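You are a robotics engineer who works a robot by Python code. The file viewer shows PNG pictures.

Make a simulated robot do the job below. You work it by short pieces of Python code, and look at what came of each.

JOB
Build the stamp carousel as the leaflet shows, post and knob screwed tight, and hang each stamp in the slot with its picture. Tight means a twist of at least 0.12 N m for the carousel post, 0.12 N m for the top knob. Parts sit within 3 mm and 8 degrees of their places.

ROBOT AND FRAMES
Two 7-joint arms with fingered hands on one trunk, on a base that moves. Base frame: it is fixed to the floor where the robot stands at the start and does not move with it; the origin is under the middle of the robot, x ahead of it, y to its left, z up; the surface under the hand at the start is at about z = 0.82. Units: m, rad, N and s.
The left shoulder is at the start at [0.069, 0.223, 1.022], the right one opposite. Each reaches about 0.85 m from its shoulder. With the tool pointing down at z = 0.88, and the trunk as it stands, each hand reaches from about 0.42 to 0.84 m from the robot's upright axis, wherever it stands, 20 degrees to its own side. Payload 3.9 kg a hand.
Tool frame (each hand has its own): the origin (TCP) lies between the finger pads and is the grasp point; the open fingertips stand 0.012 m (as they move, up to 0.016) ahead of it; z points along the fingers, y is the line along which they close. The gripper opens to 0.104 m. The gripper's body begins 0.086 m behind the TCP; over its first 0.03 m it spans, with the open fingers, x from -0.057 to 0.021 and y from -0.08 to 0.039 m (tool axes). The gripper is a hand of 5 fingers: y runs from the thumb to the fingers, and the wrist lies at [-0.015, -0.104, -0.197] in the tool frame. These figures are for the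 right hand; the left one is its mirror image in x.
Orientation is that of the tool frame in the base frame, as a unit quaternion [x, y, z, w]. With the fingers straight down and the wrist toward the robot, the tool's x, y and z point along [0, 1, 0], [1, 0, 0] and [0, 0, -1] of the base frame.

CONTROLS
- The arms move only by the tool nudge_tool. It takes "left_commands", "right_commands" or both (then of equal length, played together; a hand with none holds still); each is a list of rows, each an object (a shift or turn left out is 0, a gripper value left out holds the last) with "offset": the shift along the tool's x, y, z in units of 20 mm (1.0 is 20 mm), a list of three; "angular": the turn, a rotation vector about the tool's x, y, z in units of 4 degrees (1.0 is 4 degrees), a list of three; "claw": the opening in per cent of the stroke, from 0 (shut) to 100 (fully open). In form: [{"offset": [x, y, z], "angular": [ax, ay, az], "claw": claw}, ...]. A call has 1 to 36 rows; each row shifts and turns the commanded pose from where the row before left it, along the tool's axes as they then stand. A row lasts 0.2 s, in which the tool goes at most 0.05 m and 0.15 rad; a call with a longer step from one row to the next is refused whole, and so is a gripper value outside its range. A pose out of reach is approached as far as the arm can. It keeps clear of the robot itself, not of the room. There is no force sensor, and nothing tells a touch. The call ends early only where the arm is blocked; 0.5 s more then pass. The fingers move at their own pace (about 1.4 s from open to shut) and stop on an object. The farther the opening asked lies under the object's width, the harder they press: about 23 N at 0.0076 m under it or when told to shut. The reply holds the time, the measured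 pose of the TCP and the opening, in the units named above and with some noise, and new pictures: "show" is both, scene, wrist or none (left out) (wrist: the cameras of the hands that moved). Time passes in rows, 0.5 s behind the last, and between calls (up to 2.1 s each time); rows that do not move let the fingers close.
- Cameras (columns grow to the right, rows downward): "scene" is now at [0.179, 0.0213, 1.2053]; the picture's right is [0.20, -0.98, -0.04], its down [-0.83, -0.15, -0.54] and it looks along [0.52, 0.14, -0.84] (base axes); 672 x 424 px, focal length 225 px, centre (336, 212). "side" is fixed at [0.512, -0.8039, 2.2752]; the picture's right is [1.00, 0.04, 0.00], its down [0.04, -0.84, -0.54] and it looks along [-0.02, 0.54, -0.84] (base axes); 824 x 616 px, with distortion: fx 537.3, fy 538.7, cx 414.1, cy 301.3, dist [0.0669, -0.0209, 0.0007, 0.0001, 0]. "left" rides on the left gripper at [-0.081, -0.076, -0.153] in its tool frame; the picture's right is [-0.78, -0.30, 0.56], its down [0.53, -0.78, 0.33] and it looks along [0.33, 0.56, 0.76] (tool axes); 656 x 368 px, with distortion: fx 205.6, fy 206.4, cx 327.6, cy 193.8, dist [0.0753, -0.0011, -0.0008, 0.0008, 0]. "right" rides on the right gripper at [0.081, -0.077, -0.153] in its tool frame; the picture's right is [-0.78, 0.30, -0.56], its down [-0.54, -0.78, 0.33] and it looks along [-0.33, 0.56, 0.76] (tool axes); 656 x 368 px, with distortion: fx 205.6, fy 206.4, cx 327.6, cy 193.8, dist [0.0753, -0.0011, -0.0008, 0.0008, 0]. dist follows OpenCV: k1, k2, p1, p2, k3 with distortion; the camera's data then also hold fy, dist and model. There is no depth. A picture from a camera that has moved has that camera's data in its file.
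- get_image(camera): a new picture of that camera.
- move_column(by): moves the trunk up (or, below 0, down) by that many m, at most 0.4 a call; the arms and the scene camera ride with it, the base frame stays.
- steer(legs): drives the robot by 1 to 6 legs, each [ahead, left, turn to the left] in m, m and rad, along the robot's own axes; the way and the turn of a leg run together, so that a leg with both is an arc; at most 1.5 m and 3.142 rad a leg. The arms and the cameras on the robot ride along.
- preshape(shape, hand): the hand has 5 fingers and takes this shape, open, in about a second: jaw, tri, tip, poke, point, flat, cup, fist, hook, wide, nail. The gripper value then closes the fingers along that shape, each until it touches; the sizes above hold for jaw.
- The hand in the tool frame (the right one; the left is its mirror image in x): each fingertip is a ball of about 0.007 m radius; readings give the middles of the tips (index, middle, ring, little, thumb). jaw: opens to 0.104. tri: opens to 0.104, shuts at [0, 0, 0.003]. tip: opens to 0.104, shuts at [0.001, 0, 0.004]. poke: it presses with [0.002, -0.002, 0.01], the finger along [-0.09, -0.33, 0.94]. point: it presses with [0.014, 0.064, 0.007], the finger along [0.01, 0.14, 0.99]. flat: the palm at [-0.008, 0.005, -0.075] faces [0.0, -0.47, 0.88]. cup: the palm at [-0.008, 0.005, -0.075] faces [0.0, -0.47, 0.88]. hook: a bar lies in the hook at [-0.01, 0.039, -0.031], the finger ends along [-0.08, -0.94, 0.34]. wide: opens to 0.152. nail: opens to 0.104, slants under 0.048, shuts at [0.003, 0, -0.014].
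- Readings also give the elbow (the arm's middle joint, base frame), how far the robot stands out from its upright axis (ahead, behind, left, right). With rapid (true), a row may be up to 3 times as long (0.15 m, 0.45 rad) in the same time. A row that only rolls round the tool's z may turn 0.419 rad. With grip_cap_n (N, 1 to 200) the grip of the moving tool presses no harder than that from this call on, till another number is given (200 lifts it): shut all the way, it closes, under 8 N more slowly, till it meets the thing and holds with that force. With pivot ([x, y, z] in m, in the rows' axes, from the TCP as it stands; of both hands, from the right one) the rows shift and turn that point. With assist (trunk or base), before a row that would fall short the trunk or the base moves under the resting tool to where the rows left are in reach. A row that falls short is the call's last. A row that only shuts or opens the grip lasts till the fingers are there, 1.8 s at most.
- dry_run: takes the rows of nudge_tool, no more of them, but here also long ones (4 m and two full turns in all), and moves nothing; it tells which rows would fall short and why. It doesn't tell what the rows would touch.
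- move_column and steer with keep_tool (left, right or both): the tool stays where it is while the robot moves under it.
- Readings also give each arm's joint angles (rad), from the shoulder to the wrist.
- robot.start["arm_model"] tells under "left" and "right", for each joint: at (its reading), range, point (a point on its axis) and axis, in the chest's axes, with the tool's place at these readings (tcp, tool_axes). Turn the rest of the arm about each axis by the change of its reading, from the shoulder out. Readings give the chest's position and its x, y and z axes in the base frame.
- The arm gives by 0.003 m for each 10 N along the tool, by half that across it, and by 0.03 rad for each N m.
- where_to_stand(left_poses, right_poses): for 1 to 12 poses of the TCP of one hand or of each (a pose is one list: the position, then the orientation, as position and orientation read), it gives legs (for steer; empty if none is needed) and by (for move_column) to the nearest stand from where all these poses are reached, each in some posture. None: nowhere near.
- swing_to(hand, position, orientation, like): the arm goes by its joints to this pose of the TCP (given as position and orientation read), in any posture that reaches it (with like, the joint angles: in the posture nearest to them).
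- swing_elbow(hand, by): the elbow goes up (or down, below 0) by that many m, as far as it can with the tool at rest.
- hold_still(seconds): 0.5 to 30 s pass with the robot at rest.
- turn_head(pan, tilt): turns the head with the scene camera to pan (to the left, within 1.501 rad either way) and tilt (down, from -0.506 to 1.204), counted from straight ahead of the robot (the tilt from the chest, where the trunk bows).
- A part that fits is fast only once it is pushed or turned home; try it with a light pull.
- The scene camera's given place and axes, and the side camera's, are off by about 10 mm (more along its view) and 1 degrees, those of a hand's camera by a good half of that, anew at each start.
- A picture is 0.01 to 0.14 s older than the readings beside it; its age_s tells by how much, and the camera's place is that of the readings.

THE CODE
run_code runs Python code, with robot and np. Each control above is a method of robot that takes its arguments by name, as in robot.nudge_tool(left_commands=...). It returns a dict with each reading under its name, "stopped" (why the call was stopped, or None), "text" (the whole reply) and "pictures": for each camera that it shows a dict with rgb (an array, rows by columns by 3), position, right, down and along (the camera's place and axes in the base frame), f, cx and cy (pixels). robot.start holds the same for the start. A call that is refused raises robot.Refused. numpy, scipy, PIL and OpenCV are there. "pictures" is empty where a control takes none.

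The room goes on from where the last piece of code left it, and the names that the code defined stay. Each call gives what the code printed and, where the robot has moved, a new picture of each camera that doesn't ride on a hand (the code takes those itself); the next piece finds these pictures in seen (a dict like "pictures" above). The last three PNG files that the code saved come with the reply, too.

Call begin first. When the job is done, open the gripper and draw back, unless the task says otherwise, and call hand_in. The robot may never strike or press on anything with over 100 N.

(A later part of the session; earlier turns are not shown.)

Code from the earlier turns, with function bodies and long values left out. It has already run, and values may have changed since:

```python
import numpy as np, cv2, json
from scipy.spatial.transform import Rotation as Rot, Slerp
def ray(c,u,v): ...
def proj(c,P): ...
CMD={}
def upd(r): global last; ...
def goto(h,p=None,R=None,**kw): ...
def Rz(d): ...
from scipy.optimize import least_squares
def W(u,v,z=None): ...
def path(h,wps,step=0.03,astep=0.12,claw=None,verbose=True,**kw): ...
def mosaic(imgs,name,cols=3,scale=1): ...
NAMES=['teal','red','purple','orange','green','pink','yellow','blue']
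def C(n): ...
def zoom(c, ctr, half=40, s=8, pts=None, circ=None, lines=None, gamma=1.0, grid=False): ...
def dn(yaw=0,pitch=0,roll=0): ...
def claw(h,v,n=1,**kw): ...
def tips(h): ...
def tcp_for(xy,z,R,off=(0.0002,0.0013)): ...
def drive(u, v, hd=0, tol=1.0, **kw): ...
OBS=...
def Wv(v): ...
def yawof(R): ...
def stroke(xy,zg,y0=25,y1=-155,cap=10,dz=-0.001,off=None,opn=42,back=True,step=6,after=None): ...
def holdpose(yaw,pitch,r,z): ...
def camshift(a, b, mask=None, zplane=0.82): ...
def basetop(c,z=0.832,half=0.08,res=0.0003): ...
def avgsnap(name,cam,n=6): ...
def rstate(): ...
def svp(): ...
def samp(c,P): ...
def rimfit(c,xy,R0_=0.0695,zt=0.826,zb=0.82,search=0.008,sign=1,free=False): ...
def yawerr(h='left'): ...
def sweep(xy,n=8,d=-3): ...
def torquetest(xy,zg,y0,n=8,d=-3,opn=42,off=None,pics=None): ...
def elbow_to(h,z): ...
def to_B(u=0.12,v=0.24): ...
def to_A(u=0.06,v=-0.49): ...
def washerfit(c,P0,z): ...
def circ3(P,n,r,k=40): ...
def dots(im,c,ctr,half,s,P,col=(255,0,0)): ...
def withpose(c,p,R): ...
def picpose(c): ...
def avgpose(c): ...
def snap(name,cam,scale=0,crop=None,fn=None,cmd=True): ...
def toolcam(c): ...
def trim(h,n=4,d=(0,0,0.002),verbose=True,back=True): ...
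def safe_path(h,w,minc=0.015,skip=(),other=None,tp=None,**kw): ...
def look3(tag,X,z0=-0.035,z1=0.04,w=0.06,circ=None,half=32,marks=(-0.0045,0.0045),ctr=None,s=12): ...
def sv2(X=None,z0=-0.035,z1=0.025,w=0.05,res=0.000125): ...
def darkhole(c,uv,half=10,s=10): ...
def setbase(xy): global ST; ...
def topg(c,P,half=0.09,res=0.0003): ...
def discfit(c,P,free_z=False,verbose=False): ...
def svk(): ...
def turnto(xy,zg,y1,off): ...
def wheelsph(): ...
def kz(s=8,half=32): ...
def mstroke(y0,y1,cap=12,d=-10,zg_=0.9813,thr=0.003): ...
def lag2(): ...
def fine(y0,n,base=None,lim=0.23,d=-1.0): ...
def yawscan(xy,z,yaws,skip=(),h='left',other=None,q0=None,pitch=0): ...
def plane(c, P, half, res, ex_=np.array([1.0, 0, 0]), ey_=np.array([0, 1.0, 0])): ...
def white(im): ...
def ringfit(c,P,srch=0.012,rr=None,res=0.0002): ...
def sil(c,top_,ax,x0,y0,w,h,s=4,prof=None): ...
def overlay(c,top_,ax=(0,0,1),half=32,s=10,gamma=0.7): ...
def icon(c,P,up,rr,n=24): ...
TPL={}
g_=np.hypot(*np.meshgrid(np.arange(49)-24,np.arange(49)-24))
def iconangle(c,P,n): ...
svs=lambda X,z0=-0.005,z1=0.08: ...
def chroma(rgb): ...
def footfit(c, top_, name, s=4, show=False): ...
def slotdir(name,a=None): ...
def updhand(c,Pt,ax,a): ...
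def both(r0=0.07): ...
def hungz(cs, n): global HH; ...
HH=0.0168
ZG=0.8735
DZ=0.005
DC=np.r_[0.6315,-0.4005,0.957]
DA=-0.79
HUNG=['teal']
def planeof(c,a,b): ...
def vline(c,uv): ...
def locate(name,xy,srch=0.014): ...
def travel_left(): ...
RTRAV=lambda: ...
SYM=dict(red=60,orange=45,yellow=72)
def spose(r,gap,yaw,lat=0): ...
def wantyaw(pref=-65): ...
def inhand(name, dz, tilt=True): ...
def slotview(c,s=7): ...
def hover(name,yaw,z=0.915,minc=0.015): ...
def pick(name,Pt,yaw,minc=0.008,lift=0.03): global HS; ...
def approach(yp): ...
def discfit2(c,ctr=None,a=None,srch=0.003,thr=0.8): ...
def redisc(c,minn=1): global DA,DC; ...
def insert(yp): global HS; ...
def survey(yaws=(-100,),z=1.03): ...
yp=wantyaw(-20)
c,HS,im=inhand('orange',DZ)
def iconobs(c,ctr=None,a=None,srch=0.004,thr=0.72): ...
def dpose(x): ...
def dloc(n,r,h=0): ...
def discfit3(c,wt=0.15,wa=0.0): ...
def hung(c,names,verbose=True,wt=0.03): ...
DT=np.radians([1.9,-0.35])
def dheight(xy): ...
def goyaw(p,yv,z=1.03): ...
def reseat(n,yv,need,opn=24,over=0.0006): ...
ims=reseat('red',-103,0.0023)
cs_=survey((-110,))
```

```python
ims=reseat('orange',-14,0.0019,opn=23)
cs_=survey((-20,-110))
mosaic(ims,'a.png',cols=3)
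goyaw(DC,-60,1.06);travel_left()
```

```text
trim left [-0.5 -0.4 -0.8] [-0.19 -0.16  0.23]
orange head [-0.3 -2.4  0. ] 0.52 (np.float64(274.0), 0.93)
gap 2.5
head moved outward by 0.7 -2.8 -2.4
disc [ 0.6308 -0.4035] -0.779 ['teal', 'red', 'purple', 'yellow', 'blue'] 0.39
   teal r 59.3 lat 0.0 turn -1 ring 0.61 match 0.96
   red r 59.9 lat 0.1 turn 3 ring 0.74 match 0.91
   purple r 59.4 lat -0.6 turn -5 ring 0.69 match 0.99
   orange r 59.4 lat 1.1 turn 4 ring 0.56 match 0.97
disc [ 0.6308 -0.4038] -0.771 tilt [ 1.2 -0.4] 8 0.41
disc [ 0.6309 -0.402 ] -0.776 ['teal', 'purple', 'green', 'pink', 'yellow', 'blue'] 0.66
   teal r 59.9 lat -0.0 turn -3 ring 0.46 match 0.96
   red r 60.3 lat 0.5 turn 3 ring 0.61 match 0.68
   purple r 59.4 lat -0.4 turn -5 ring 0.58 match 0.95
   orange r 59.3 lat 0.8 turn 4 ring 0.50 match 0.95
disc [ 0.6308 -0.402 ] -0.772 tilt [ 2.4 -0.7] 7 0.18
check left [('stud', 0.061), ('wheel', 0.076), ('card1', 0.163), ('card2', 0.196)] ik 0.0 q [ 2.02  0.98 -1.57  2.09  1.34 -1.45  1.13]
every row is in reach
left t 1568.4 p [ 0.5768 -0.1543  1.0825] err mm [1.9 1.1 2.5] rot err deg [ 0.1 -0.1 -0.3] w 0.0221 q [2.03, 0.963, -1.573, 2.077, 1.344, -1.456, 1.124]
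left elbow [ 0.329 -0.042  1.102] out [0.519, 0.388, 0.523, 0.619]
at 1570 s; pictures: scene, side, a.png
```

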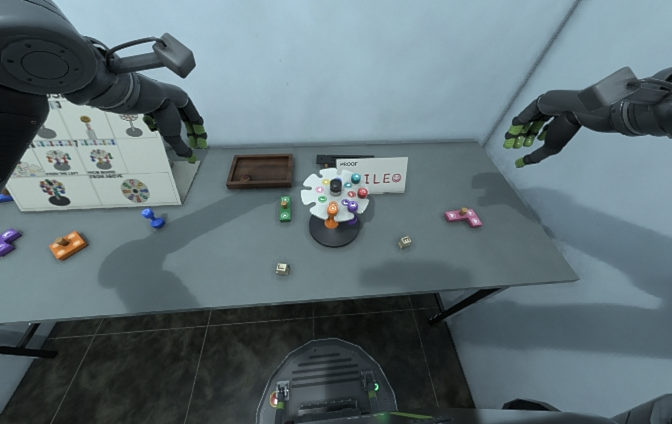

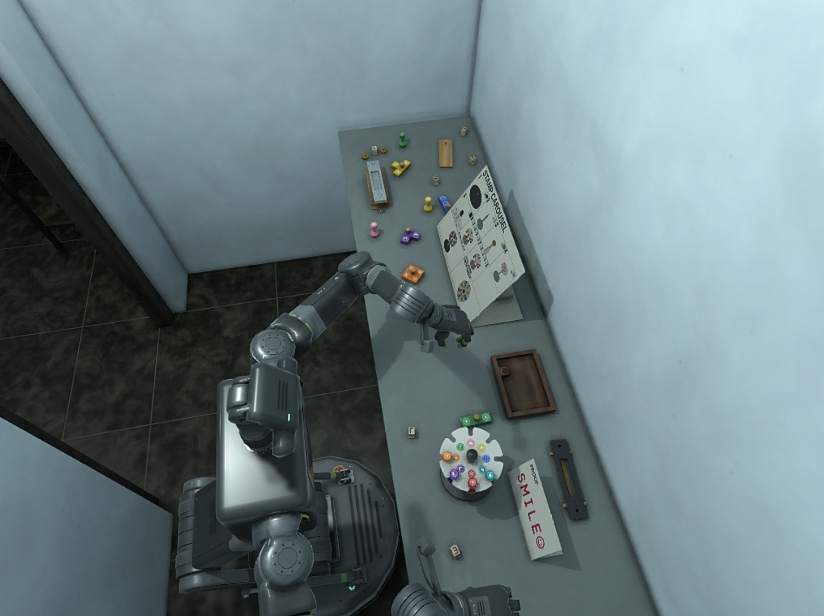

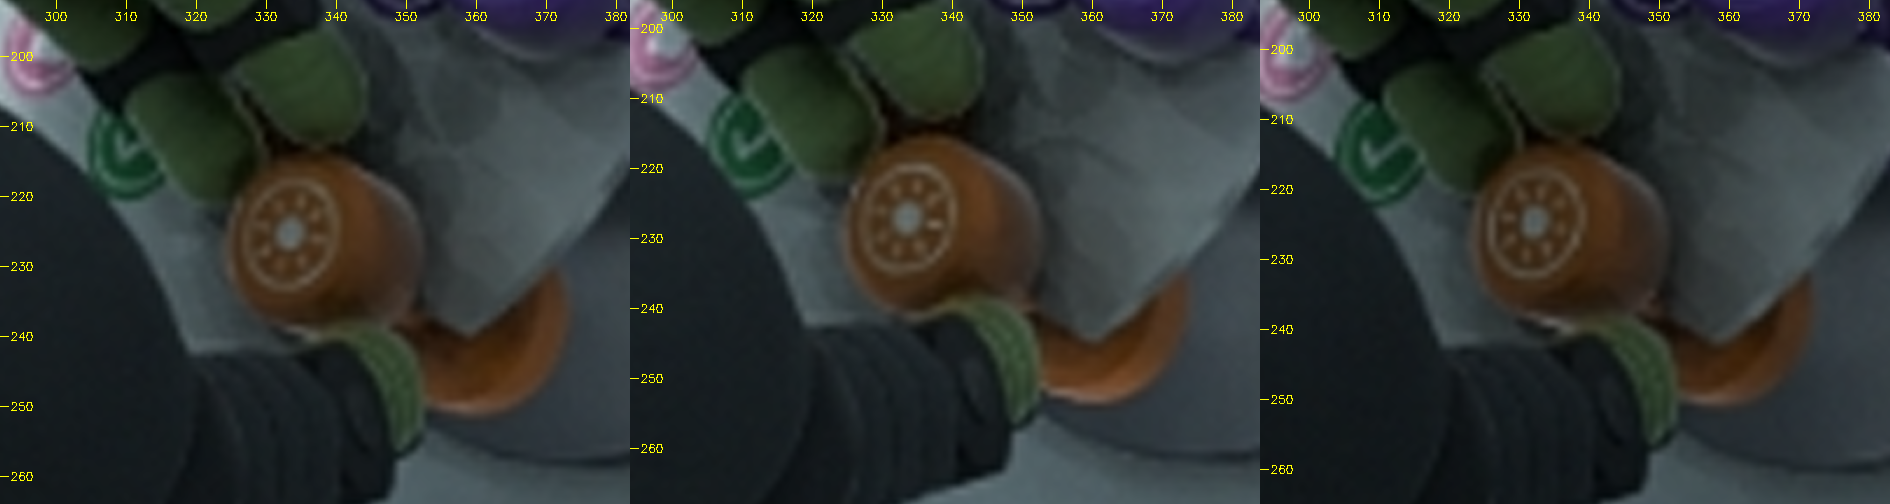

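```python
to_B(0.12,0.17);trim('left')
Pt,d=hover('green',45)
tp=tips('left')
yawscan(Pt,ZG,range(45,130,20),skip=('green',));yawscan(Pt,ZG,range(25,-60,-20),skip=('green',))
```

```text
robot [0.044  0.1236] hd 1.01 None [] [0.519, 0.388, 0.522, 0.621] w 0.0221 0.0264
robot [0.1211 0.1681] hd 0.21 None [] [0.52, 0.387, 0.525, 0.618] w 0.0221 0.0264
trim left [-1.7 -1.9  2.2] [ 0.04 -0.26  0.05]
check left [('yellowT', 0.063), ('die3', 0.073), ('wall', 0.076), ('table', 0.084)] ik 0.0 q [ 1.    1.44 -0.98  1.62  0.94 -1.18  1.06]
every row is in reach
left t 1587.0 p [0.3957 0.8643 0.9137] err mm [ 0.6  0.5 -1.3] rot err deg [-0.4 -0.  -0.2] w 0.0427 q [1.016, 1.447, -0.977, 1.634, 0.953, -1.196, 1.056]
left elbow [0.204 0.714 1.116] out [0.518, 0.39, 0.639, 0.618]
trim left [ 0.7 -1.4 -0.7] [-0.39 -0.09 -0.19]
green at [0.3932 0.8638] T [0.5852 0.7471] ring 0.63 tilt [-0.1 -0.6] 1.012 2.3 icon 90.0 0.94
turn needed 1 mod 360
45 ik 0.0 [('yellowT', 0.04), ('table', 0.042), ('die3', 0.046)] [ 0.9  1.4 -1.   1.6  0.9 -1.1  1.1]
65 ik 0.0 [('yellowT', 0.035), ('table', 0.042), ('die3', 0.056)] [ 1.   1.3 -1.   1.6  0.8 -1.4  1.4]
85 ik 0.0 [('yellowT', 0.035), ('table', 0.042), ('die3', 0.064)] [ 1.   1.2 -1.   1.5  0.7 -1.6  1.7]
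105 ik 0.0 [('yellowT', 0.04), ('table', 0.042), ('die3', 0.054)] [ 1.1  1.1 -1.   1.3  0.7 -1.8  1.9]
125 ik 0.0 [('table', 0.042), ('die3', 0.045), ('yellowT', 0.049)] [ 1.2  1.  -1.   1.1  0.7 -2.   2.1]
25 ik 0.0 [('die3', 0.039), ('table', 0.042), ('yellowT', 0.049)] [ 0.9  1.5 -1.   1.6  1.1 -0.8  0.7]
5 ik 0.0 [('die3', 0.035), ('table', 0.042), ('yellowT', 0.059)] [ 0.9  1.5 -1.   1.5  1.5 -0.7  0. ]
-15 ik 0.0 [('die3', 0.037), ('wall', 0.038), ('table', 0.042)] [ 0.9  1.4 -1.   1.3  1.9 -0.9 -0.6]
-35 ik 0.0 [('wall', 0.008), ('table', 0.042), ('die3', 0.042)] [ 1.   1.3 -0.9  1.   2.  -1.1 -1.1]
-55 ik 0.0 [('wall', -0.014), ('table', 0.042), ('yellowT', 0.044)] [ 1.1  1.2 -0.9  0.7  2.  -1.5 -1.5]
at 1590 s; pictures: scene, side, b.png
```

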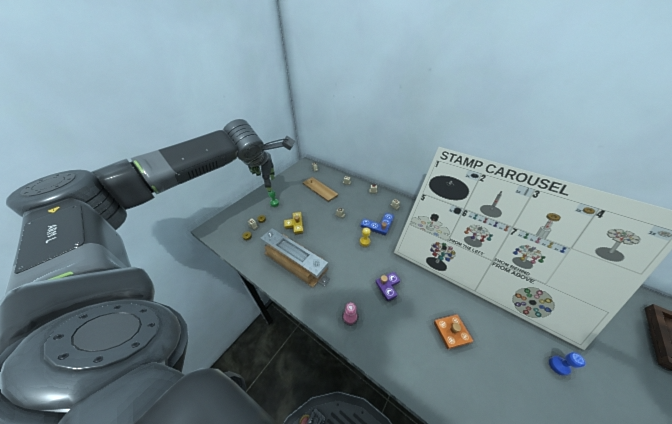

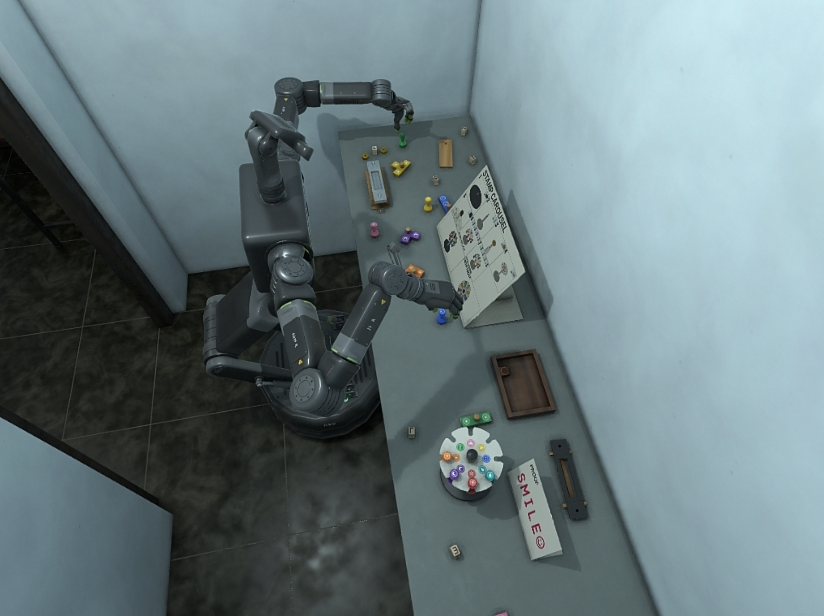

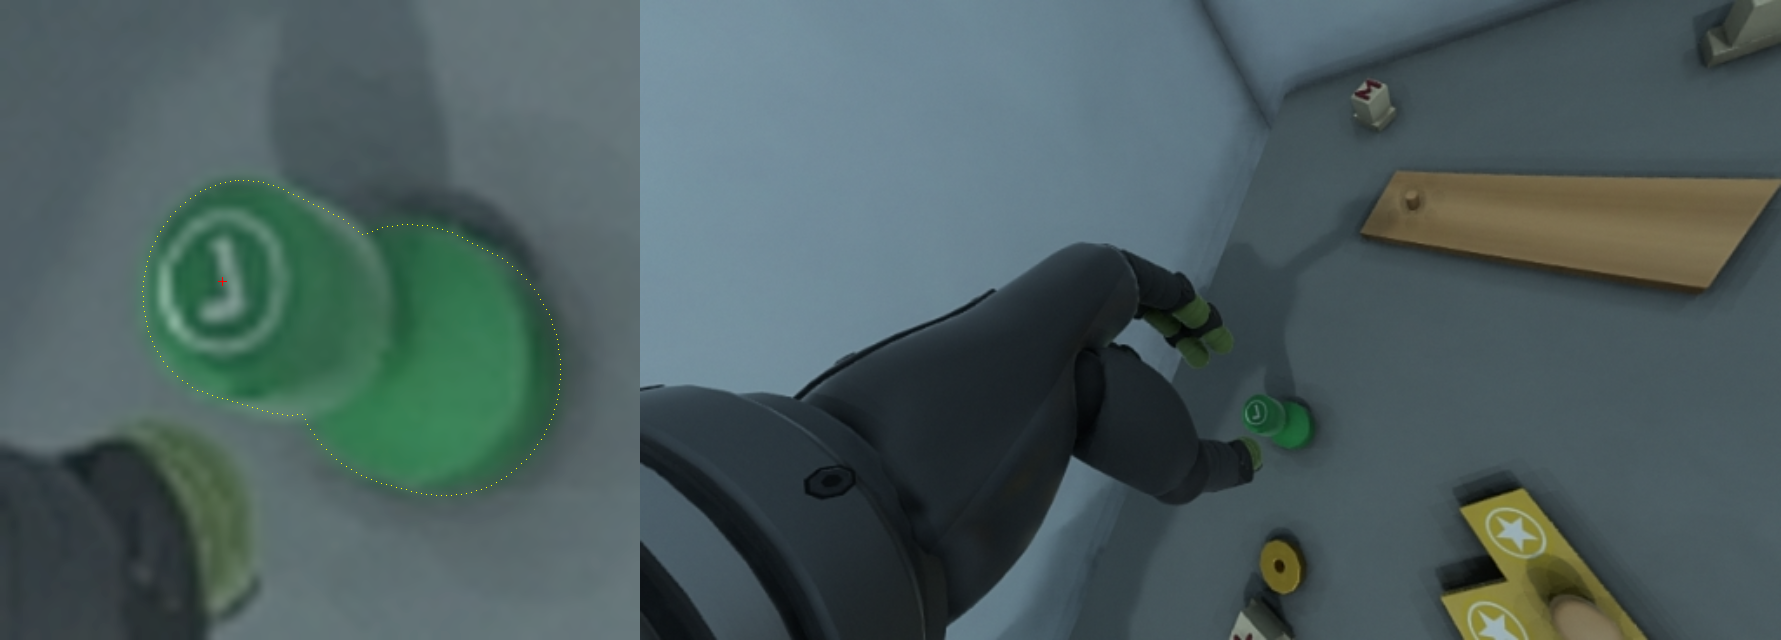

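```python
def redisc(c,minn=1):
    global DC,DA,DT
    x,ns,res=discfit3(c)
    if x is None: print('disc hidden');return False
    print('disc',x[:2].round(4),round(x[2],3),np.degrees(x[3:5]).round(1),ns,res)
    if len(ns)>=minn and res<0.8:
        DC,DA=np.r_[x[:2],0.957],x[2]
        if len(ns)>=6: DT=0.5*DT+0.5*x[3:5]
        return True
    return False
def spose(r,gap,yaw,lat=0):
    R0=dn(yaw);aw=R0@HS['ax'];k=np.cross(aw,[0,0,1.]);s=np.linalg.norm(k)
    R=(Rot.from_rotvec(k/s*np.arcsin(s)).as_matrix() if s>1e-9 else np.eye(3))@R0
    f=HS['top']-HS['ax']*(HH+0.003);p,Rd=dpose(np.r_[DC[:2],DA,DT])
    F=p+Rd@dloc(HS['name'],r,0)+[0,0,gap-0.003]
    return F-R@f,R
pick('green',Pt,-10)
p,R=CMD['left']
safe_path('left',[(np.r_[p[:2],0.97],R),(W(0.58,0.62,1.04),dn(0))],minc=0.01,step=0.02,astep=0.1)
travel_left();to_A();trim('left');c,HS,im=inhand('green',DZ)
yp=wantyaw(-10);print(yp);c=approach(yp);c,HS,im=inhand('green',DZ)
mosaic([slotview(c),im],'b.png',cols=2)
```

```text
check left [('wall', 0.048), ('die3', 0.051), ('yellowT', 0.063), ('table', 0.064)] ik 0.0 q [ 0.95  1.47 -0.98  1.33  1.79 -0.87 -0.44]
every row is in reach
trim left [-0.5  0.1  0. ] [0.47 0.07 0.41]
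green at [0.3943 0.8631] T [0.5862 0.7462] ring 0.7 tilt [ 0.  -0.2] 0.99 2.2 icon 90.0 0.96
check left [('die3', 0.039), ('table', 0.042), ('wall', 0.048), ('yellowT', 0.065)] ik 0.0 q [ 0.93  1.45 -1.02  1.32  1.81 -0.81 -0.46]
every row is in reach
left t 1596.5 p [0.3961 0.8616 0.8729] err mm [-0.3 -0.6 -0.6] rot err deg [-0.4  0.1 -0. ] w 0.0427 q [0.932, 1.45, -1.012, 1.318, 1.805, -0.822, -0.456]
grip 0.0136 [[-9.0, 14.3, 4.1], [9.2, 15.8, 3.6], [0.3, -14.6, 3.5]]
green top in tool [ 2.1  3.6 -5. ] ring 0.63 tilt tool [0.8 5.2] 0.975 1.5 icon 100.0 0.94 w 0.0137
place yaw -9.451625217263967
check left [('wall', 0.049), ('yellowT', 0.074), ('die3', 0.075), ('table', 0.08)] ik 0.0001 q [ 1.22  1.46 -0.84  1.82  1.4  -1.29  0.34]
every row is in reach
left t 1603.4 p [0.4188 0.7395 1.0424] err mm [0.9 0.5 2.4] rot err deg [-0.1 -0.2 -0.3] w 0.0137 q [1.196, 1.454, -0.792, 1.81, 1.403, -1.302, 0.328]
check left [('wall', 0.107), ('leaflet', 0.149), ('press0', 0.169), ('yellowT', 0.173)] ik 0.0 q [ 1.46  0.85 -0.89  2.09  1.13 -1.81  1.01]
every row is in reach
left t 1606.8 p [0.4762 0.4969 1.0802] err mm [-0.8  1.   0.2] rot err deg [-0.3  0.1 -0.1] w 0.0133 q [1.525, 0.874, -0.948, 2.086, 1.169, -1.784, 1.021]
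left elbow [0.37  0.632 1.127] out [0.514, 0.389, 0.539, 0.619]
robot [0.0496 0.066 ] hd 0.27 None [] [0.513, 0.39, 0.538, 0.62] w 0.0127 0.0264
robot [ 0.062  -0.4349] hd 0.72 None [] [0.514, 0.39, 0.539, 0.62] w 0.0127 0.0264
robot [ 0.058  -0.4918] hd 0.61 None [] [0.514, 0.389, 0.539, 0.619] w 0.0129 0.0264
trim left [ 0.9 -0.4 -0.8] [ 0.    0.04 -0.03]
green top in tool [ 2.3  3.1 -5. ] ring 0.54 tilt tool [1.8 4.3] 0.975 1.2 icon 98.0 0.93 w 0.0129
-7.451625217263967
check left [('stud', 0.064), ('wheel', 0.078), ('other', 0.091), ('card1', 0.17)] ik 0.0 q [ 1.62  0.2  -1.19  1.9   0.93 -1.86  1.32]
every row is in reach
left t 1620.8 p [ 0.6184 -0.3907  1.0667] err mm [0.7 0.7 1.7] rot err deg [-0.1  0.  -0.1] w 0.0129 q [1.674, 0.225, -1.281, 1.895, 0.972, -1.785, 1.36]
trim left [ 0.3 -0.1  0.5] [-0.04  0.04 -0.09]
disc [ 0.6327 -0.4016] -0.771 [ 2.5 -1.3] ['teal', 'red', 'purple', 'green', 'blue'] 0.18
   teal r 59.9 lat 0.6 turn -3 ring 0.50 match 0.95
   red r 60.1 lat 1.1 turn 3 ring 0.70 match 0.82
   purple r 59.0 lat -0.4 turn -5 ring 0.67 match 0.97
   orange r 59.3 lat 0.4 turn 5 ring 0.52 match 0.95
disc [ 0.6327 -0.4016] -0.771 tilt [ 2.7 -1.6] 5 0.13
check left [('other', 0.098), ('dieL', 0.121), ('base', 0.128), ('gbar', 0.141)] ik 0.0 q [ 1.48  0.49 -1.38  2.26  0.81 -1.75  1.47]
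every row is in reach
left t 1627.7 p [ 0.5532 -0.3319  0.9752] err mm [-1.8 -1.   0.2] rot err deg [-0.1 -0.1 -0.2] w 0.0129 q [1.613, 0.494, -1.499, 2.264, 0.878, -1.677, 1.557]
trim left [-1.  -0.2 -0.4] [-0.01  0.01 -0.11]
disc [ 0.6319 -0.4014] -0.769 [ 2.2 -0.8] ['teal', 'red', 'purple', 'green', 'pink', 'yellow'] 0.14
green top in tool [ 2.2  3.3 -5. ] ring 0.47 tilt tool [1.8 4.3] 0.961 2.0 icon 98.0 0.89 w 0.013
at 1630 s; pictures: scene, side, a.png, b.png
```

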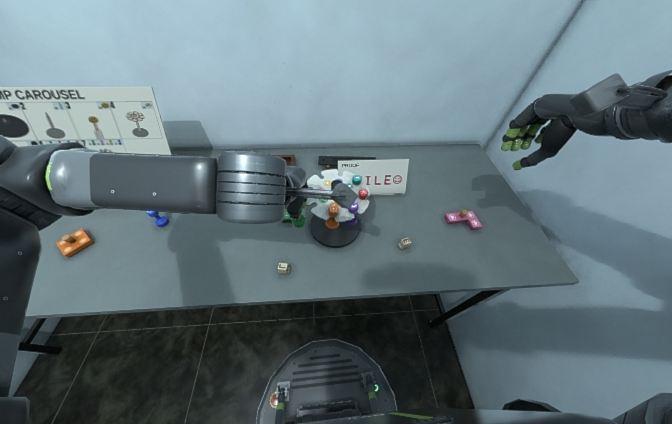

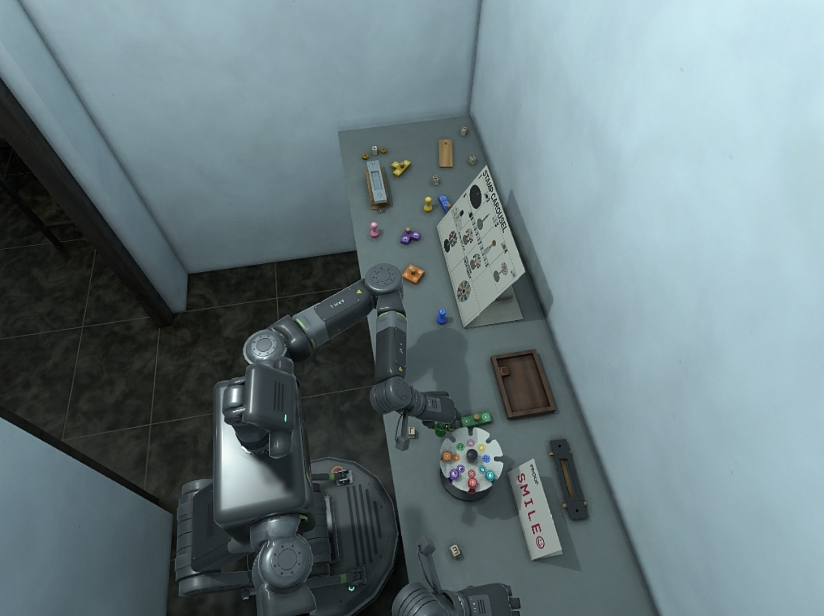

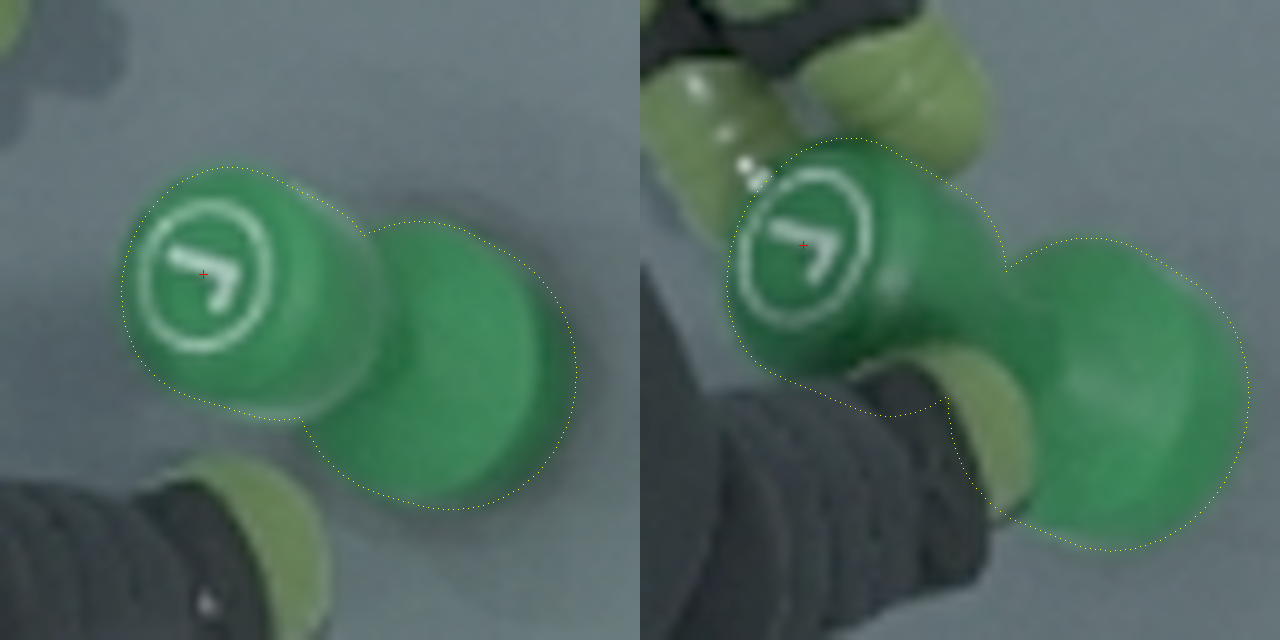

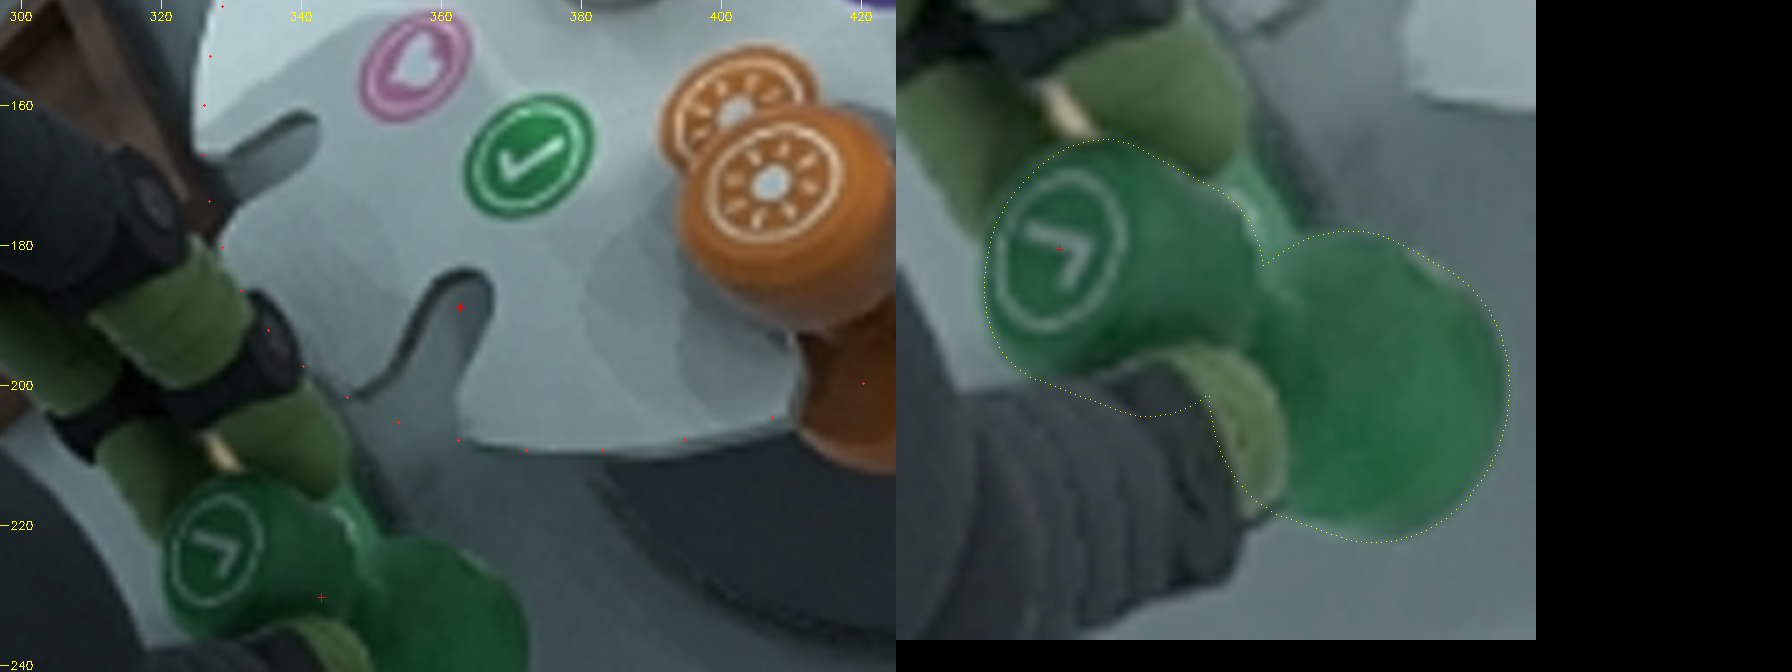

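```python
def insert(yp,opn=23):
    global HS
    n=HS['name'];ims=[]
    redisc(snap('l','left'))
    path('left',[spose(0.10,0.0045,yp),spose(0.086,0.0045,yp)],step=0.006,verbose=False)
    redisc(snap('l','left'));ims.append(slotview(C('l')))
    goto('left',*spose(0.0655,0.0045,yp),step=0.003)
    t0=HS['top'].copy();c,H2,_=inhand(n,DZ,False);d0=DC.copy();ok=redisc(c);ims.append(slotview(c))
    if np.linalg.norm(H2['top']-t0)>0.0015 or np.linalg.norm(DC-d0)>0.0025: mosaic(ims,'a.png',cols=2);raise RuntimeError('something moved')
    HS['top']=H2['top']
    path('left',[spose(0.0597,0.003,yp),spose(0.0597,0.0007,yp)],step=0.0015)
    c,H2,_=inhand(n,DZ,False);redisc(c);ims.append(slotview(c))
    t=tips('left');sh=float(np.clip(((t[0,1]+t[1,1])/2+t[4,1])/2+0.0013,-0.0015,0.0015))
    claw('left',opn);print('open',(tips('left')[[0,1,4]]*1000).round(1).tolist(),'shift',round(sh*1000,1))
    goto('left',CMD['left'][0]+sh*CMD['left'][1][:,1],None,verbose=False)
    goto('left',CMD['left'][0]-0.016*CMD['left'][1][:,2],None,step=0.003,verbose=False)
    goto('left',CMD['left'][0]+[0,0,0.024],None,step=0.008,verbose=False)
    HUNG.append(n);c=snap('l','left');redisc(c,3);ims.append(slotview(c));mosaic(ims,'a.png',cols=2)
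    return c
c=insert(yp);cs_=survey((-20,-110))
mosaic([zoom(k,DC,(80,80),6) for k in cs_],'b.png',cols=2)
```

```text
disc [ 0.6319 -0.4014] -0.769 [ 2.2 -0.8] ['teal', 'red', 'purple', 'green', 'pink', 'yellow'] 0.11
disc [ 0.631 -0.402] -0.769 [ 2.2 -0.7] ['teal', 'red', 'purple', 'green', 'pink'] 0.09
left t 1633.3 p [ 0.5818 -0.3571  0.9739] err mm [ 0.5  1.7 -0.2] rot err deg [-0.2 -0.1 -0.2] w 0.013 q [1.625, 0.391, -1.511, 2.135, 0.876, -1.655, 1.543]
green top in tool [ 2.2  3.3 -5. ] ring 0.46 tilt tool [1.8 4.3] 0 0 icon 98.0 0.91 w 0.013
disc [ 0.6313 -0.4027] -0.768 [ 2.1 -0.6] ['teal', 'red', 'purple', 'orange', 'green'] 0.04
left t 1635.1 p [ 0.5848 -0.3616  0.9711] err mm [-0.9  2.   0.9] rot err deg [-0.1  0.  -0.1] w 0.013 q [1.618, 0.37, -1.517, 2.115, 0.864, -1.653, 1.545]
green top in tool [ 2.2  3.3 -5. ] ring 0.46 tilt tool [1.8 4.3] 0 0 icon 98.0 0.91 w 0.013
disc [ 0.6318 -0.4018] -0.752 [ 2.1 -0.7] ['teal', 'red', 'purple', 'orange'] 0.04
open [[-9.2, 18.7, 3.8], [8.6, 19.0, 4.2], [0.1, -19.7, 2.8]] shift 1.0
disc [ 0.6318 -0.4028] -0.755 [ 1.7 -1.2] ['teal', 'red', 'purple', 'orange', 'green', 'pink'] 0.14
disc [ 0.6302 -0.4038] -0.759 [ 1.5 -1.2] ['teal', 'red', 'purple', 'orange', 'green', 'pink', 'yellow', 'blue'] 0.25
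   teal r 59.5 lat 0.3 turn -1 ring 0.60 match 0.96
   red r 60.0 lat 0.5 turn 3 ring 0.74 match 0.90
   purple r 59.3 lat -0.4 turn -3 ring 0.68 match 0.97
   orange r 59.4 lat 0.9 turn 5 ring 0.55 match 0.97
   green r 59.6 lat 0.8 turn -1 ring 0.62 match 0.97
disc [ 0.6302 -0.4038] -0.759 tilt [ 1.4 -1.3] 8 0.28
disc [ 0.6304 -0.4026] -0.756 [ 2.3 -1.3] ['teal', 'red', 'purple', 'green', 'pink', 'yellow', 'blue'] 0.15
   teal r 60.0 lat -0.1 turn 0 ring 0.50 match 0.95
   red r 60.3 lat 0.6 turn 2 ring 0.57 match 0.76
   purple r 59.3 lat -0.4 turn -6 ring 0.58 match 0.95
   orange r 59.2 lat 0.7 turn 3 ring 0.47 match 0.95
   green r 59.7 lat 0.5 turn -2 ring 0.64 match 0.98
disc [ 0.6304 -0.4026] -0.755 tilt [ 2.4 -1.4] 6 0.14
at 1645 s; pictures: scene, side, a.png, b.png
```

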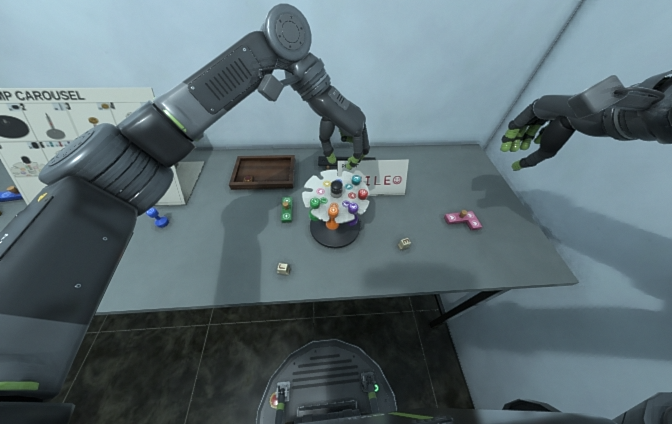

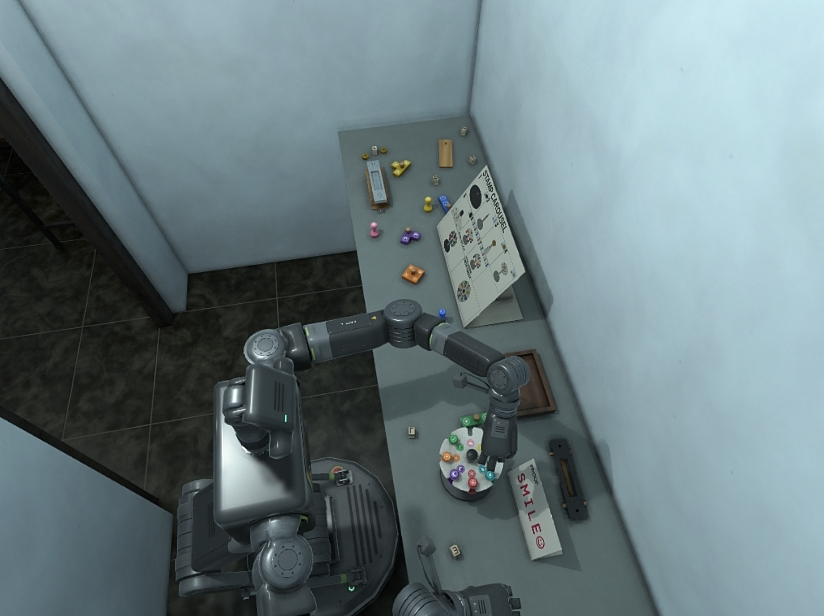

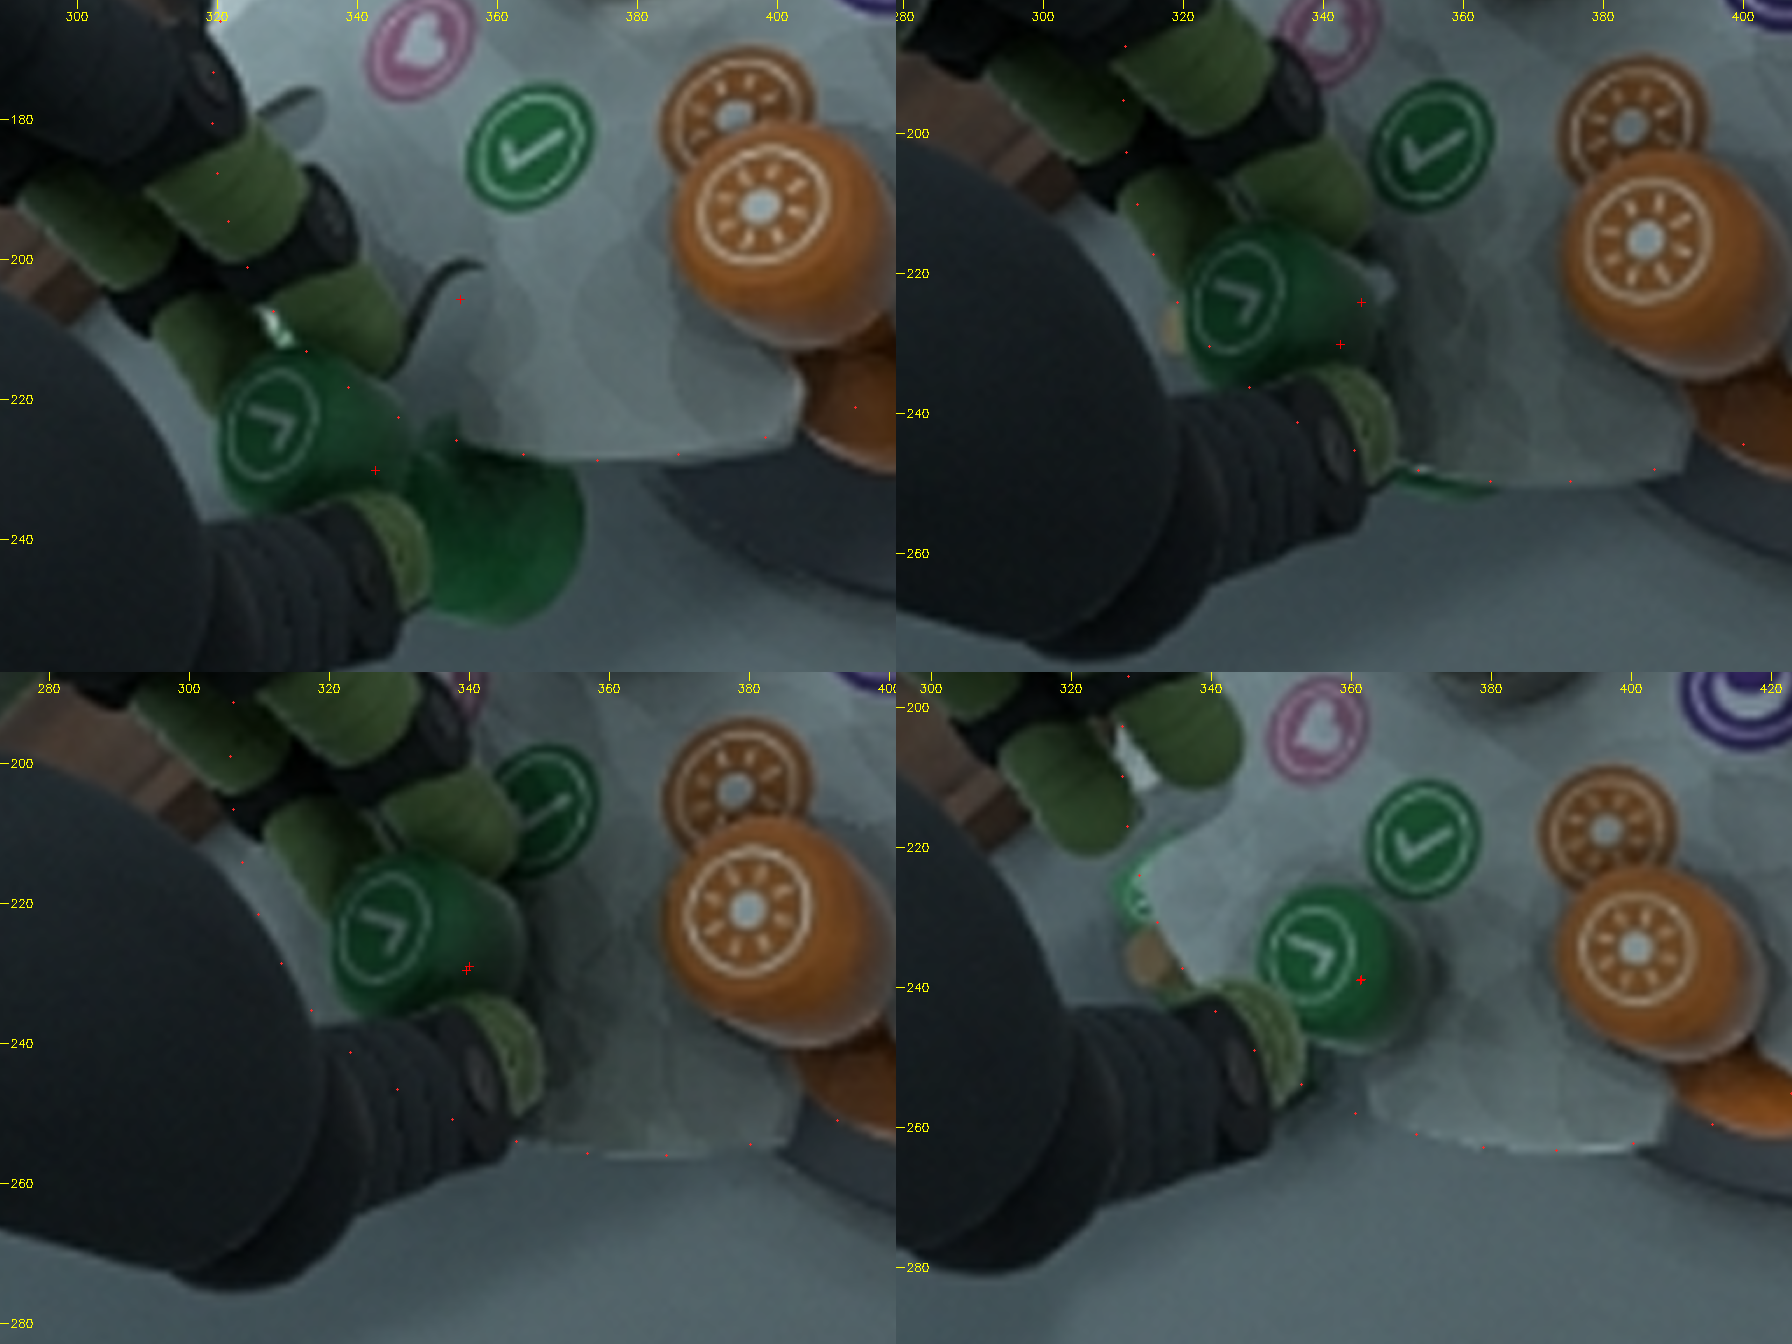

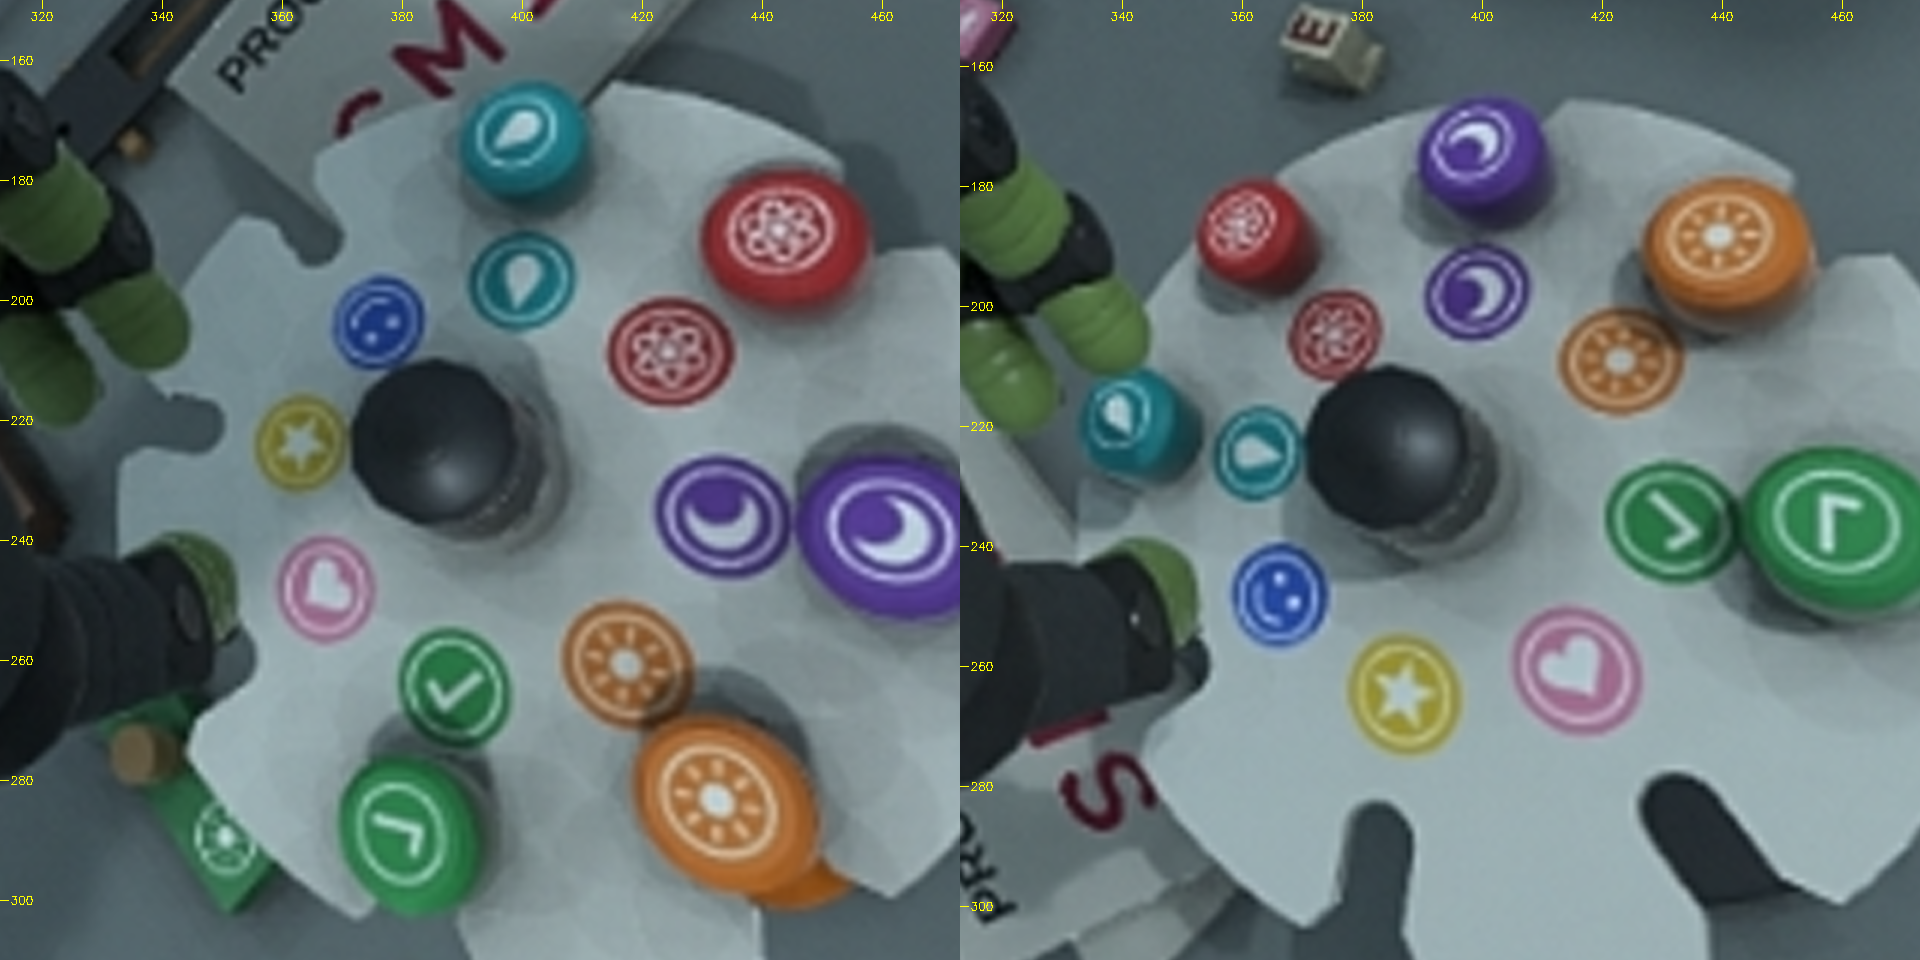

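```python
goyaw(DC,-60,1.06);travel_left()
drive(0.06,-0.15);upd(robot.turn_head(pan=0.6,tilt=0.75));trim('left')
OBS['pink']=(0.402,0.319,0.02,0.878)
Pt,d=hover('pink',20)
tp=tips('left')
yawscan(Pt,ZG,range(20,130,25),skip=('pink',));yawscan(Pt,ZG,range(-5,-140,-25),skip=('pink',))
```

```text
check left [('stud', 0.061), ('wheel', 0.076), ('card1', 0.162), ('card2', 0.195)] ik 0.0 q [ 1.8   0.95 -1.32  2.09  1.27 -1.58  1.11]
every row is in reach
left t 1649.9 p [ 0.5672 -0.1595  1.0806] err mm [-1.6 -2.1  0.6] rot err deg [ 0.1 -0.1  0.3] w 0.0234 q [1.812, 0.942, -1.337, 2.094, 1.265, -1.58, 1.124]
left elbow [ 0.32  -0.043  1.101] out [0.515, 0.385, 0.52, 0.619]
robot [ 0.0594 -0.1468] hd 0.49 None [] [0.515, 0.385, 0.518, 0.622] w 0.0234 0.0264
trim left [-1.   1.7 -2.2] [-0.06  0.13  0.07]
check left [('purpleT', 0.058), ('press2', 0.062), ('table', 0.084), ('press1', 0.133)] ik 0.0001 q [ 1.02  1.84 -1.23  2.22  0.98 -0.86  1.03]
every row is in reach
left t 1663.8 p [0.3193 0.4045 0.9154] err mm [ 1.4 -0.4  0.4] rot err deg [ 0.   0.  -0.1] w 0.0426 q [1.068, 1.833, -1.248, 2.232, 0.983, -0.895, 1.026]
left elbow [0.024 0.395 1.192] out [0.45, 0.386, 0.611, 0.618]
trim left [ 0.7 -0.2 -0.4] [ 0.08  0.01 -0.06]
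pink at [0.3209 0.4065] T [0.4075 0.3196] ring 0.25 tilt [-0.1 -0.1] 1.035 2.3 icon 178.0 0.96
turn needed -86 mod 360
20 ik 0.0 [('purpleT', 0.032), ('table', 0.042), ('press2', 0.044)] [ 1.   1.8 -1.3  2.2  0.8 -0.8  1.1]
45 ik 0.0 [('purpleT', 0.04), ('press2', 0.042), ('table', 0.042)] [ 1.1  1.7 -1.3  2.2  0.7 -1.2  1.6]
70 ik 0.0 [('press2', 0.039), ('table', 0.042), ('purpleT', 0.051)] [ 1.1  1.5 -1.3  2.2  0.8 -1.6  2. ]
95 ik 0.0 [('press2', 0.041), ('table', 0.042), ('purpleT', 0.054)] [ 1.1  1.4 -1.3  2.1  0.9 -1.9  2.3]
120 ik 0.0 [('purpleT', 0.041), ('table', 0.042), ('press2', 0.047)] [ 1.4  1.3 -1.6  1.9  1.2 -2.   2.7]
-5 ik 0.0 [('purpleT', 0.031), ('table', 0.042), ('press2', 0.049)] [ 0.9  1.8 -1.3  2.1  1.3 -0.5  0.3]
-30 ik 0.0 [('purpleT', 0.029), ('table', 0.042), ('press2', 0.061)] [ 1.   1.8 -1.3  1.9  2.  -0.6 -0.7]
-55 ik 0.0001 [('purpleT', 0.033), ('table', 0.042), ('press2', 0.053)] [ 1.1  1.7 -1.3  1.7  2.2 -1.  -1.2]
-80 ik 0.0 [('press2', 0.041), ('table', 0.042), ('purpleT', 0.042)] [ 1.1  1.5 -1.3  1.5  2.2 -1.3 -1.6]
-105 ik 0.0 [('press2', 0.036), ('table', 0.042), ('purpleT', 0.055)] [ 1.1  1.4 -1.2  1.4  2.1 -1.6 -1.9]
-130 ik 0.0 [('table', 0.042), ('press2', 0.042), ('purpleT', 0.049)] [ 1.2  1.3 -1.2  1.3  2.  -1.9 -2.2]
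at 1667 s; pictures: scene, side, b.png
```

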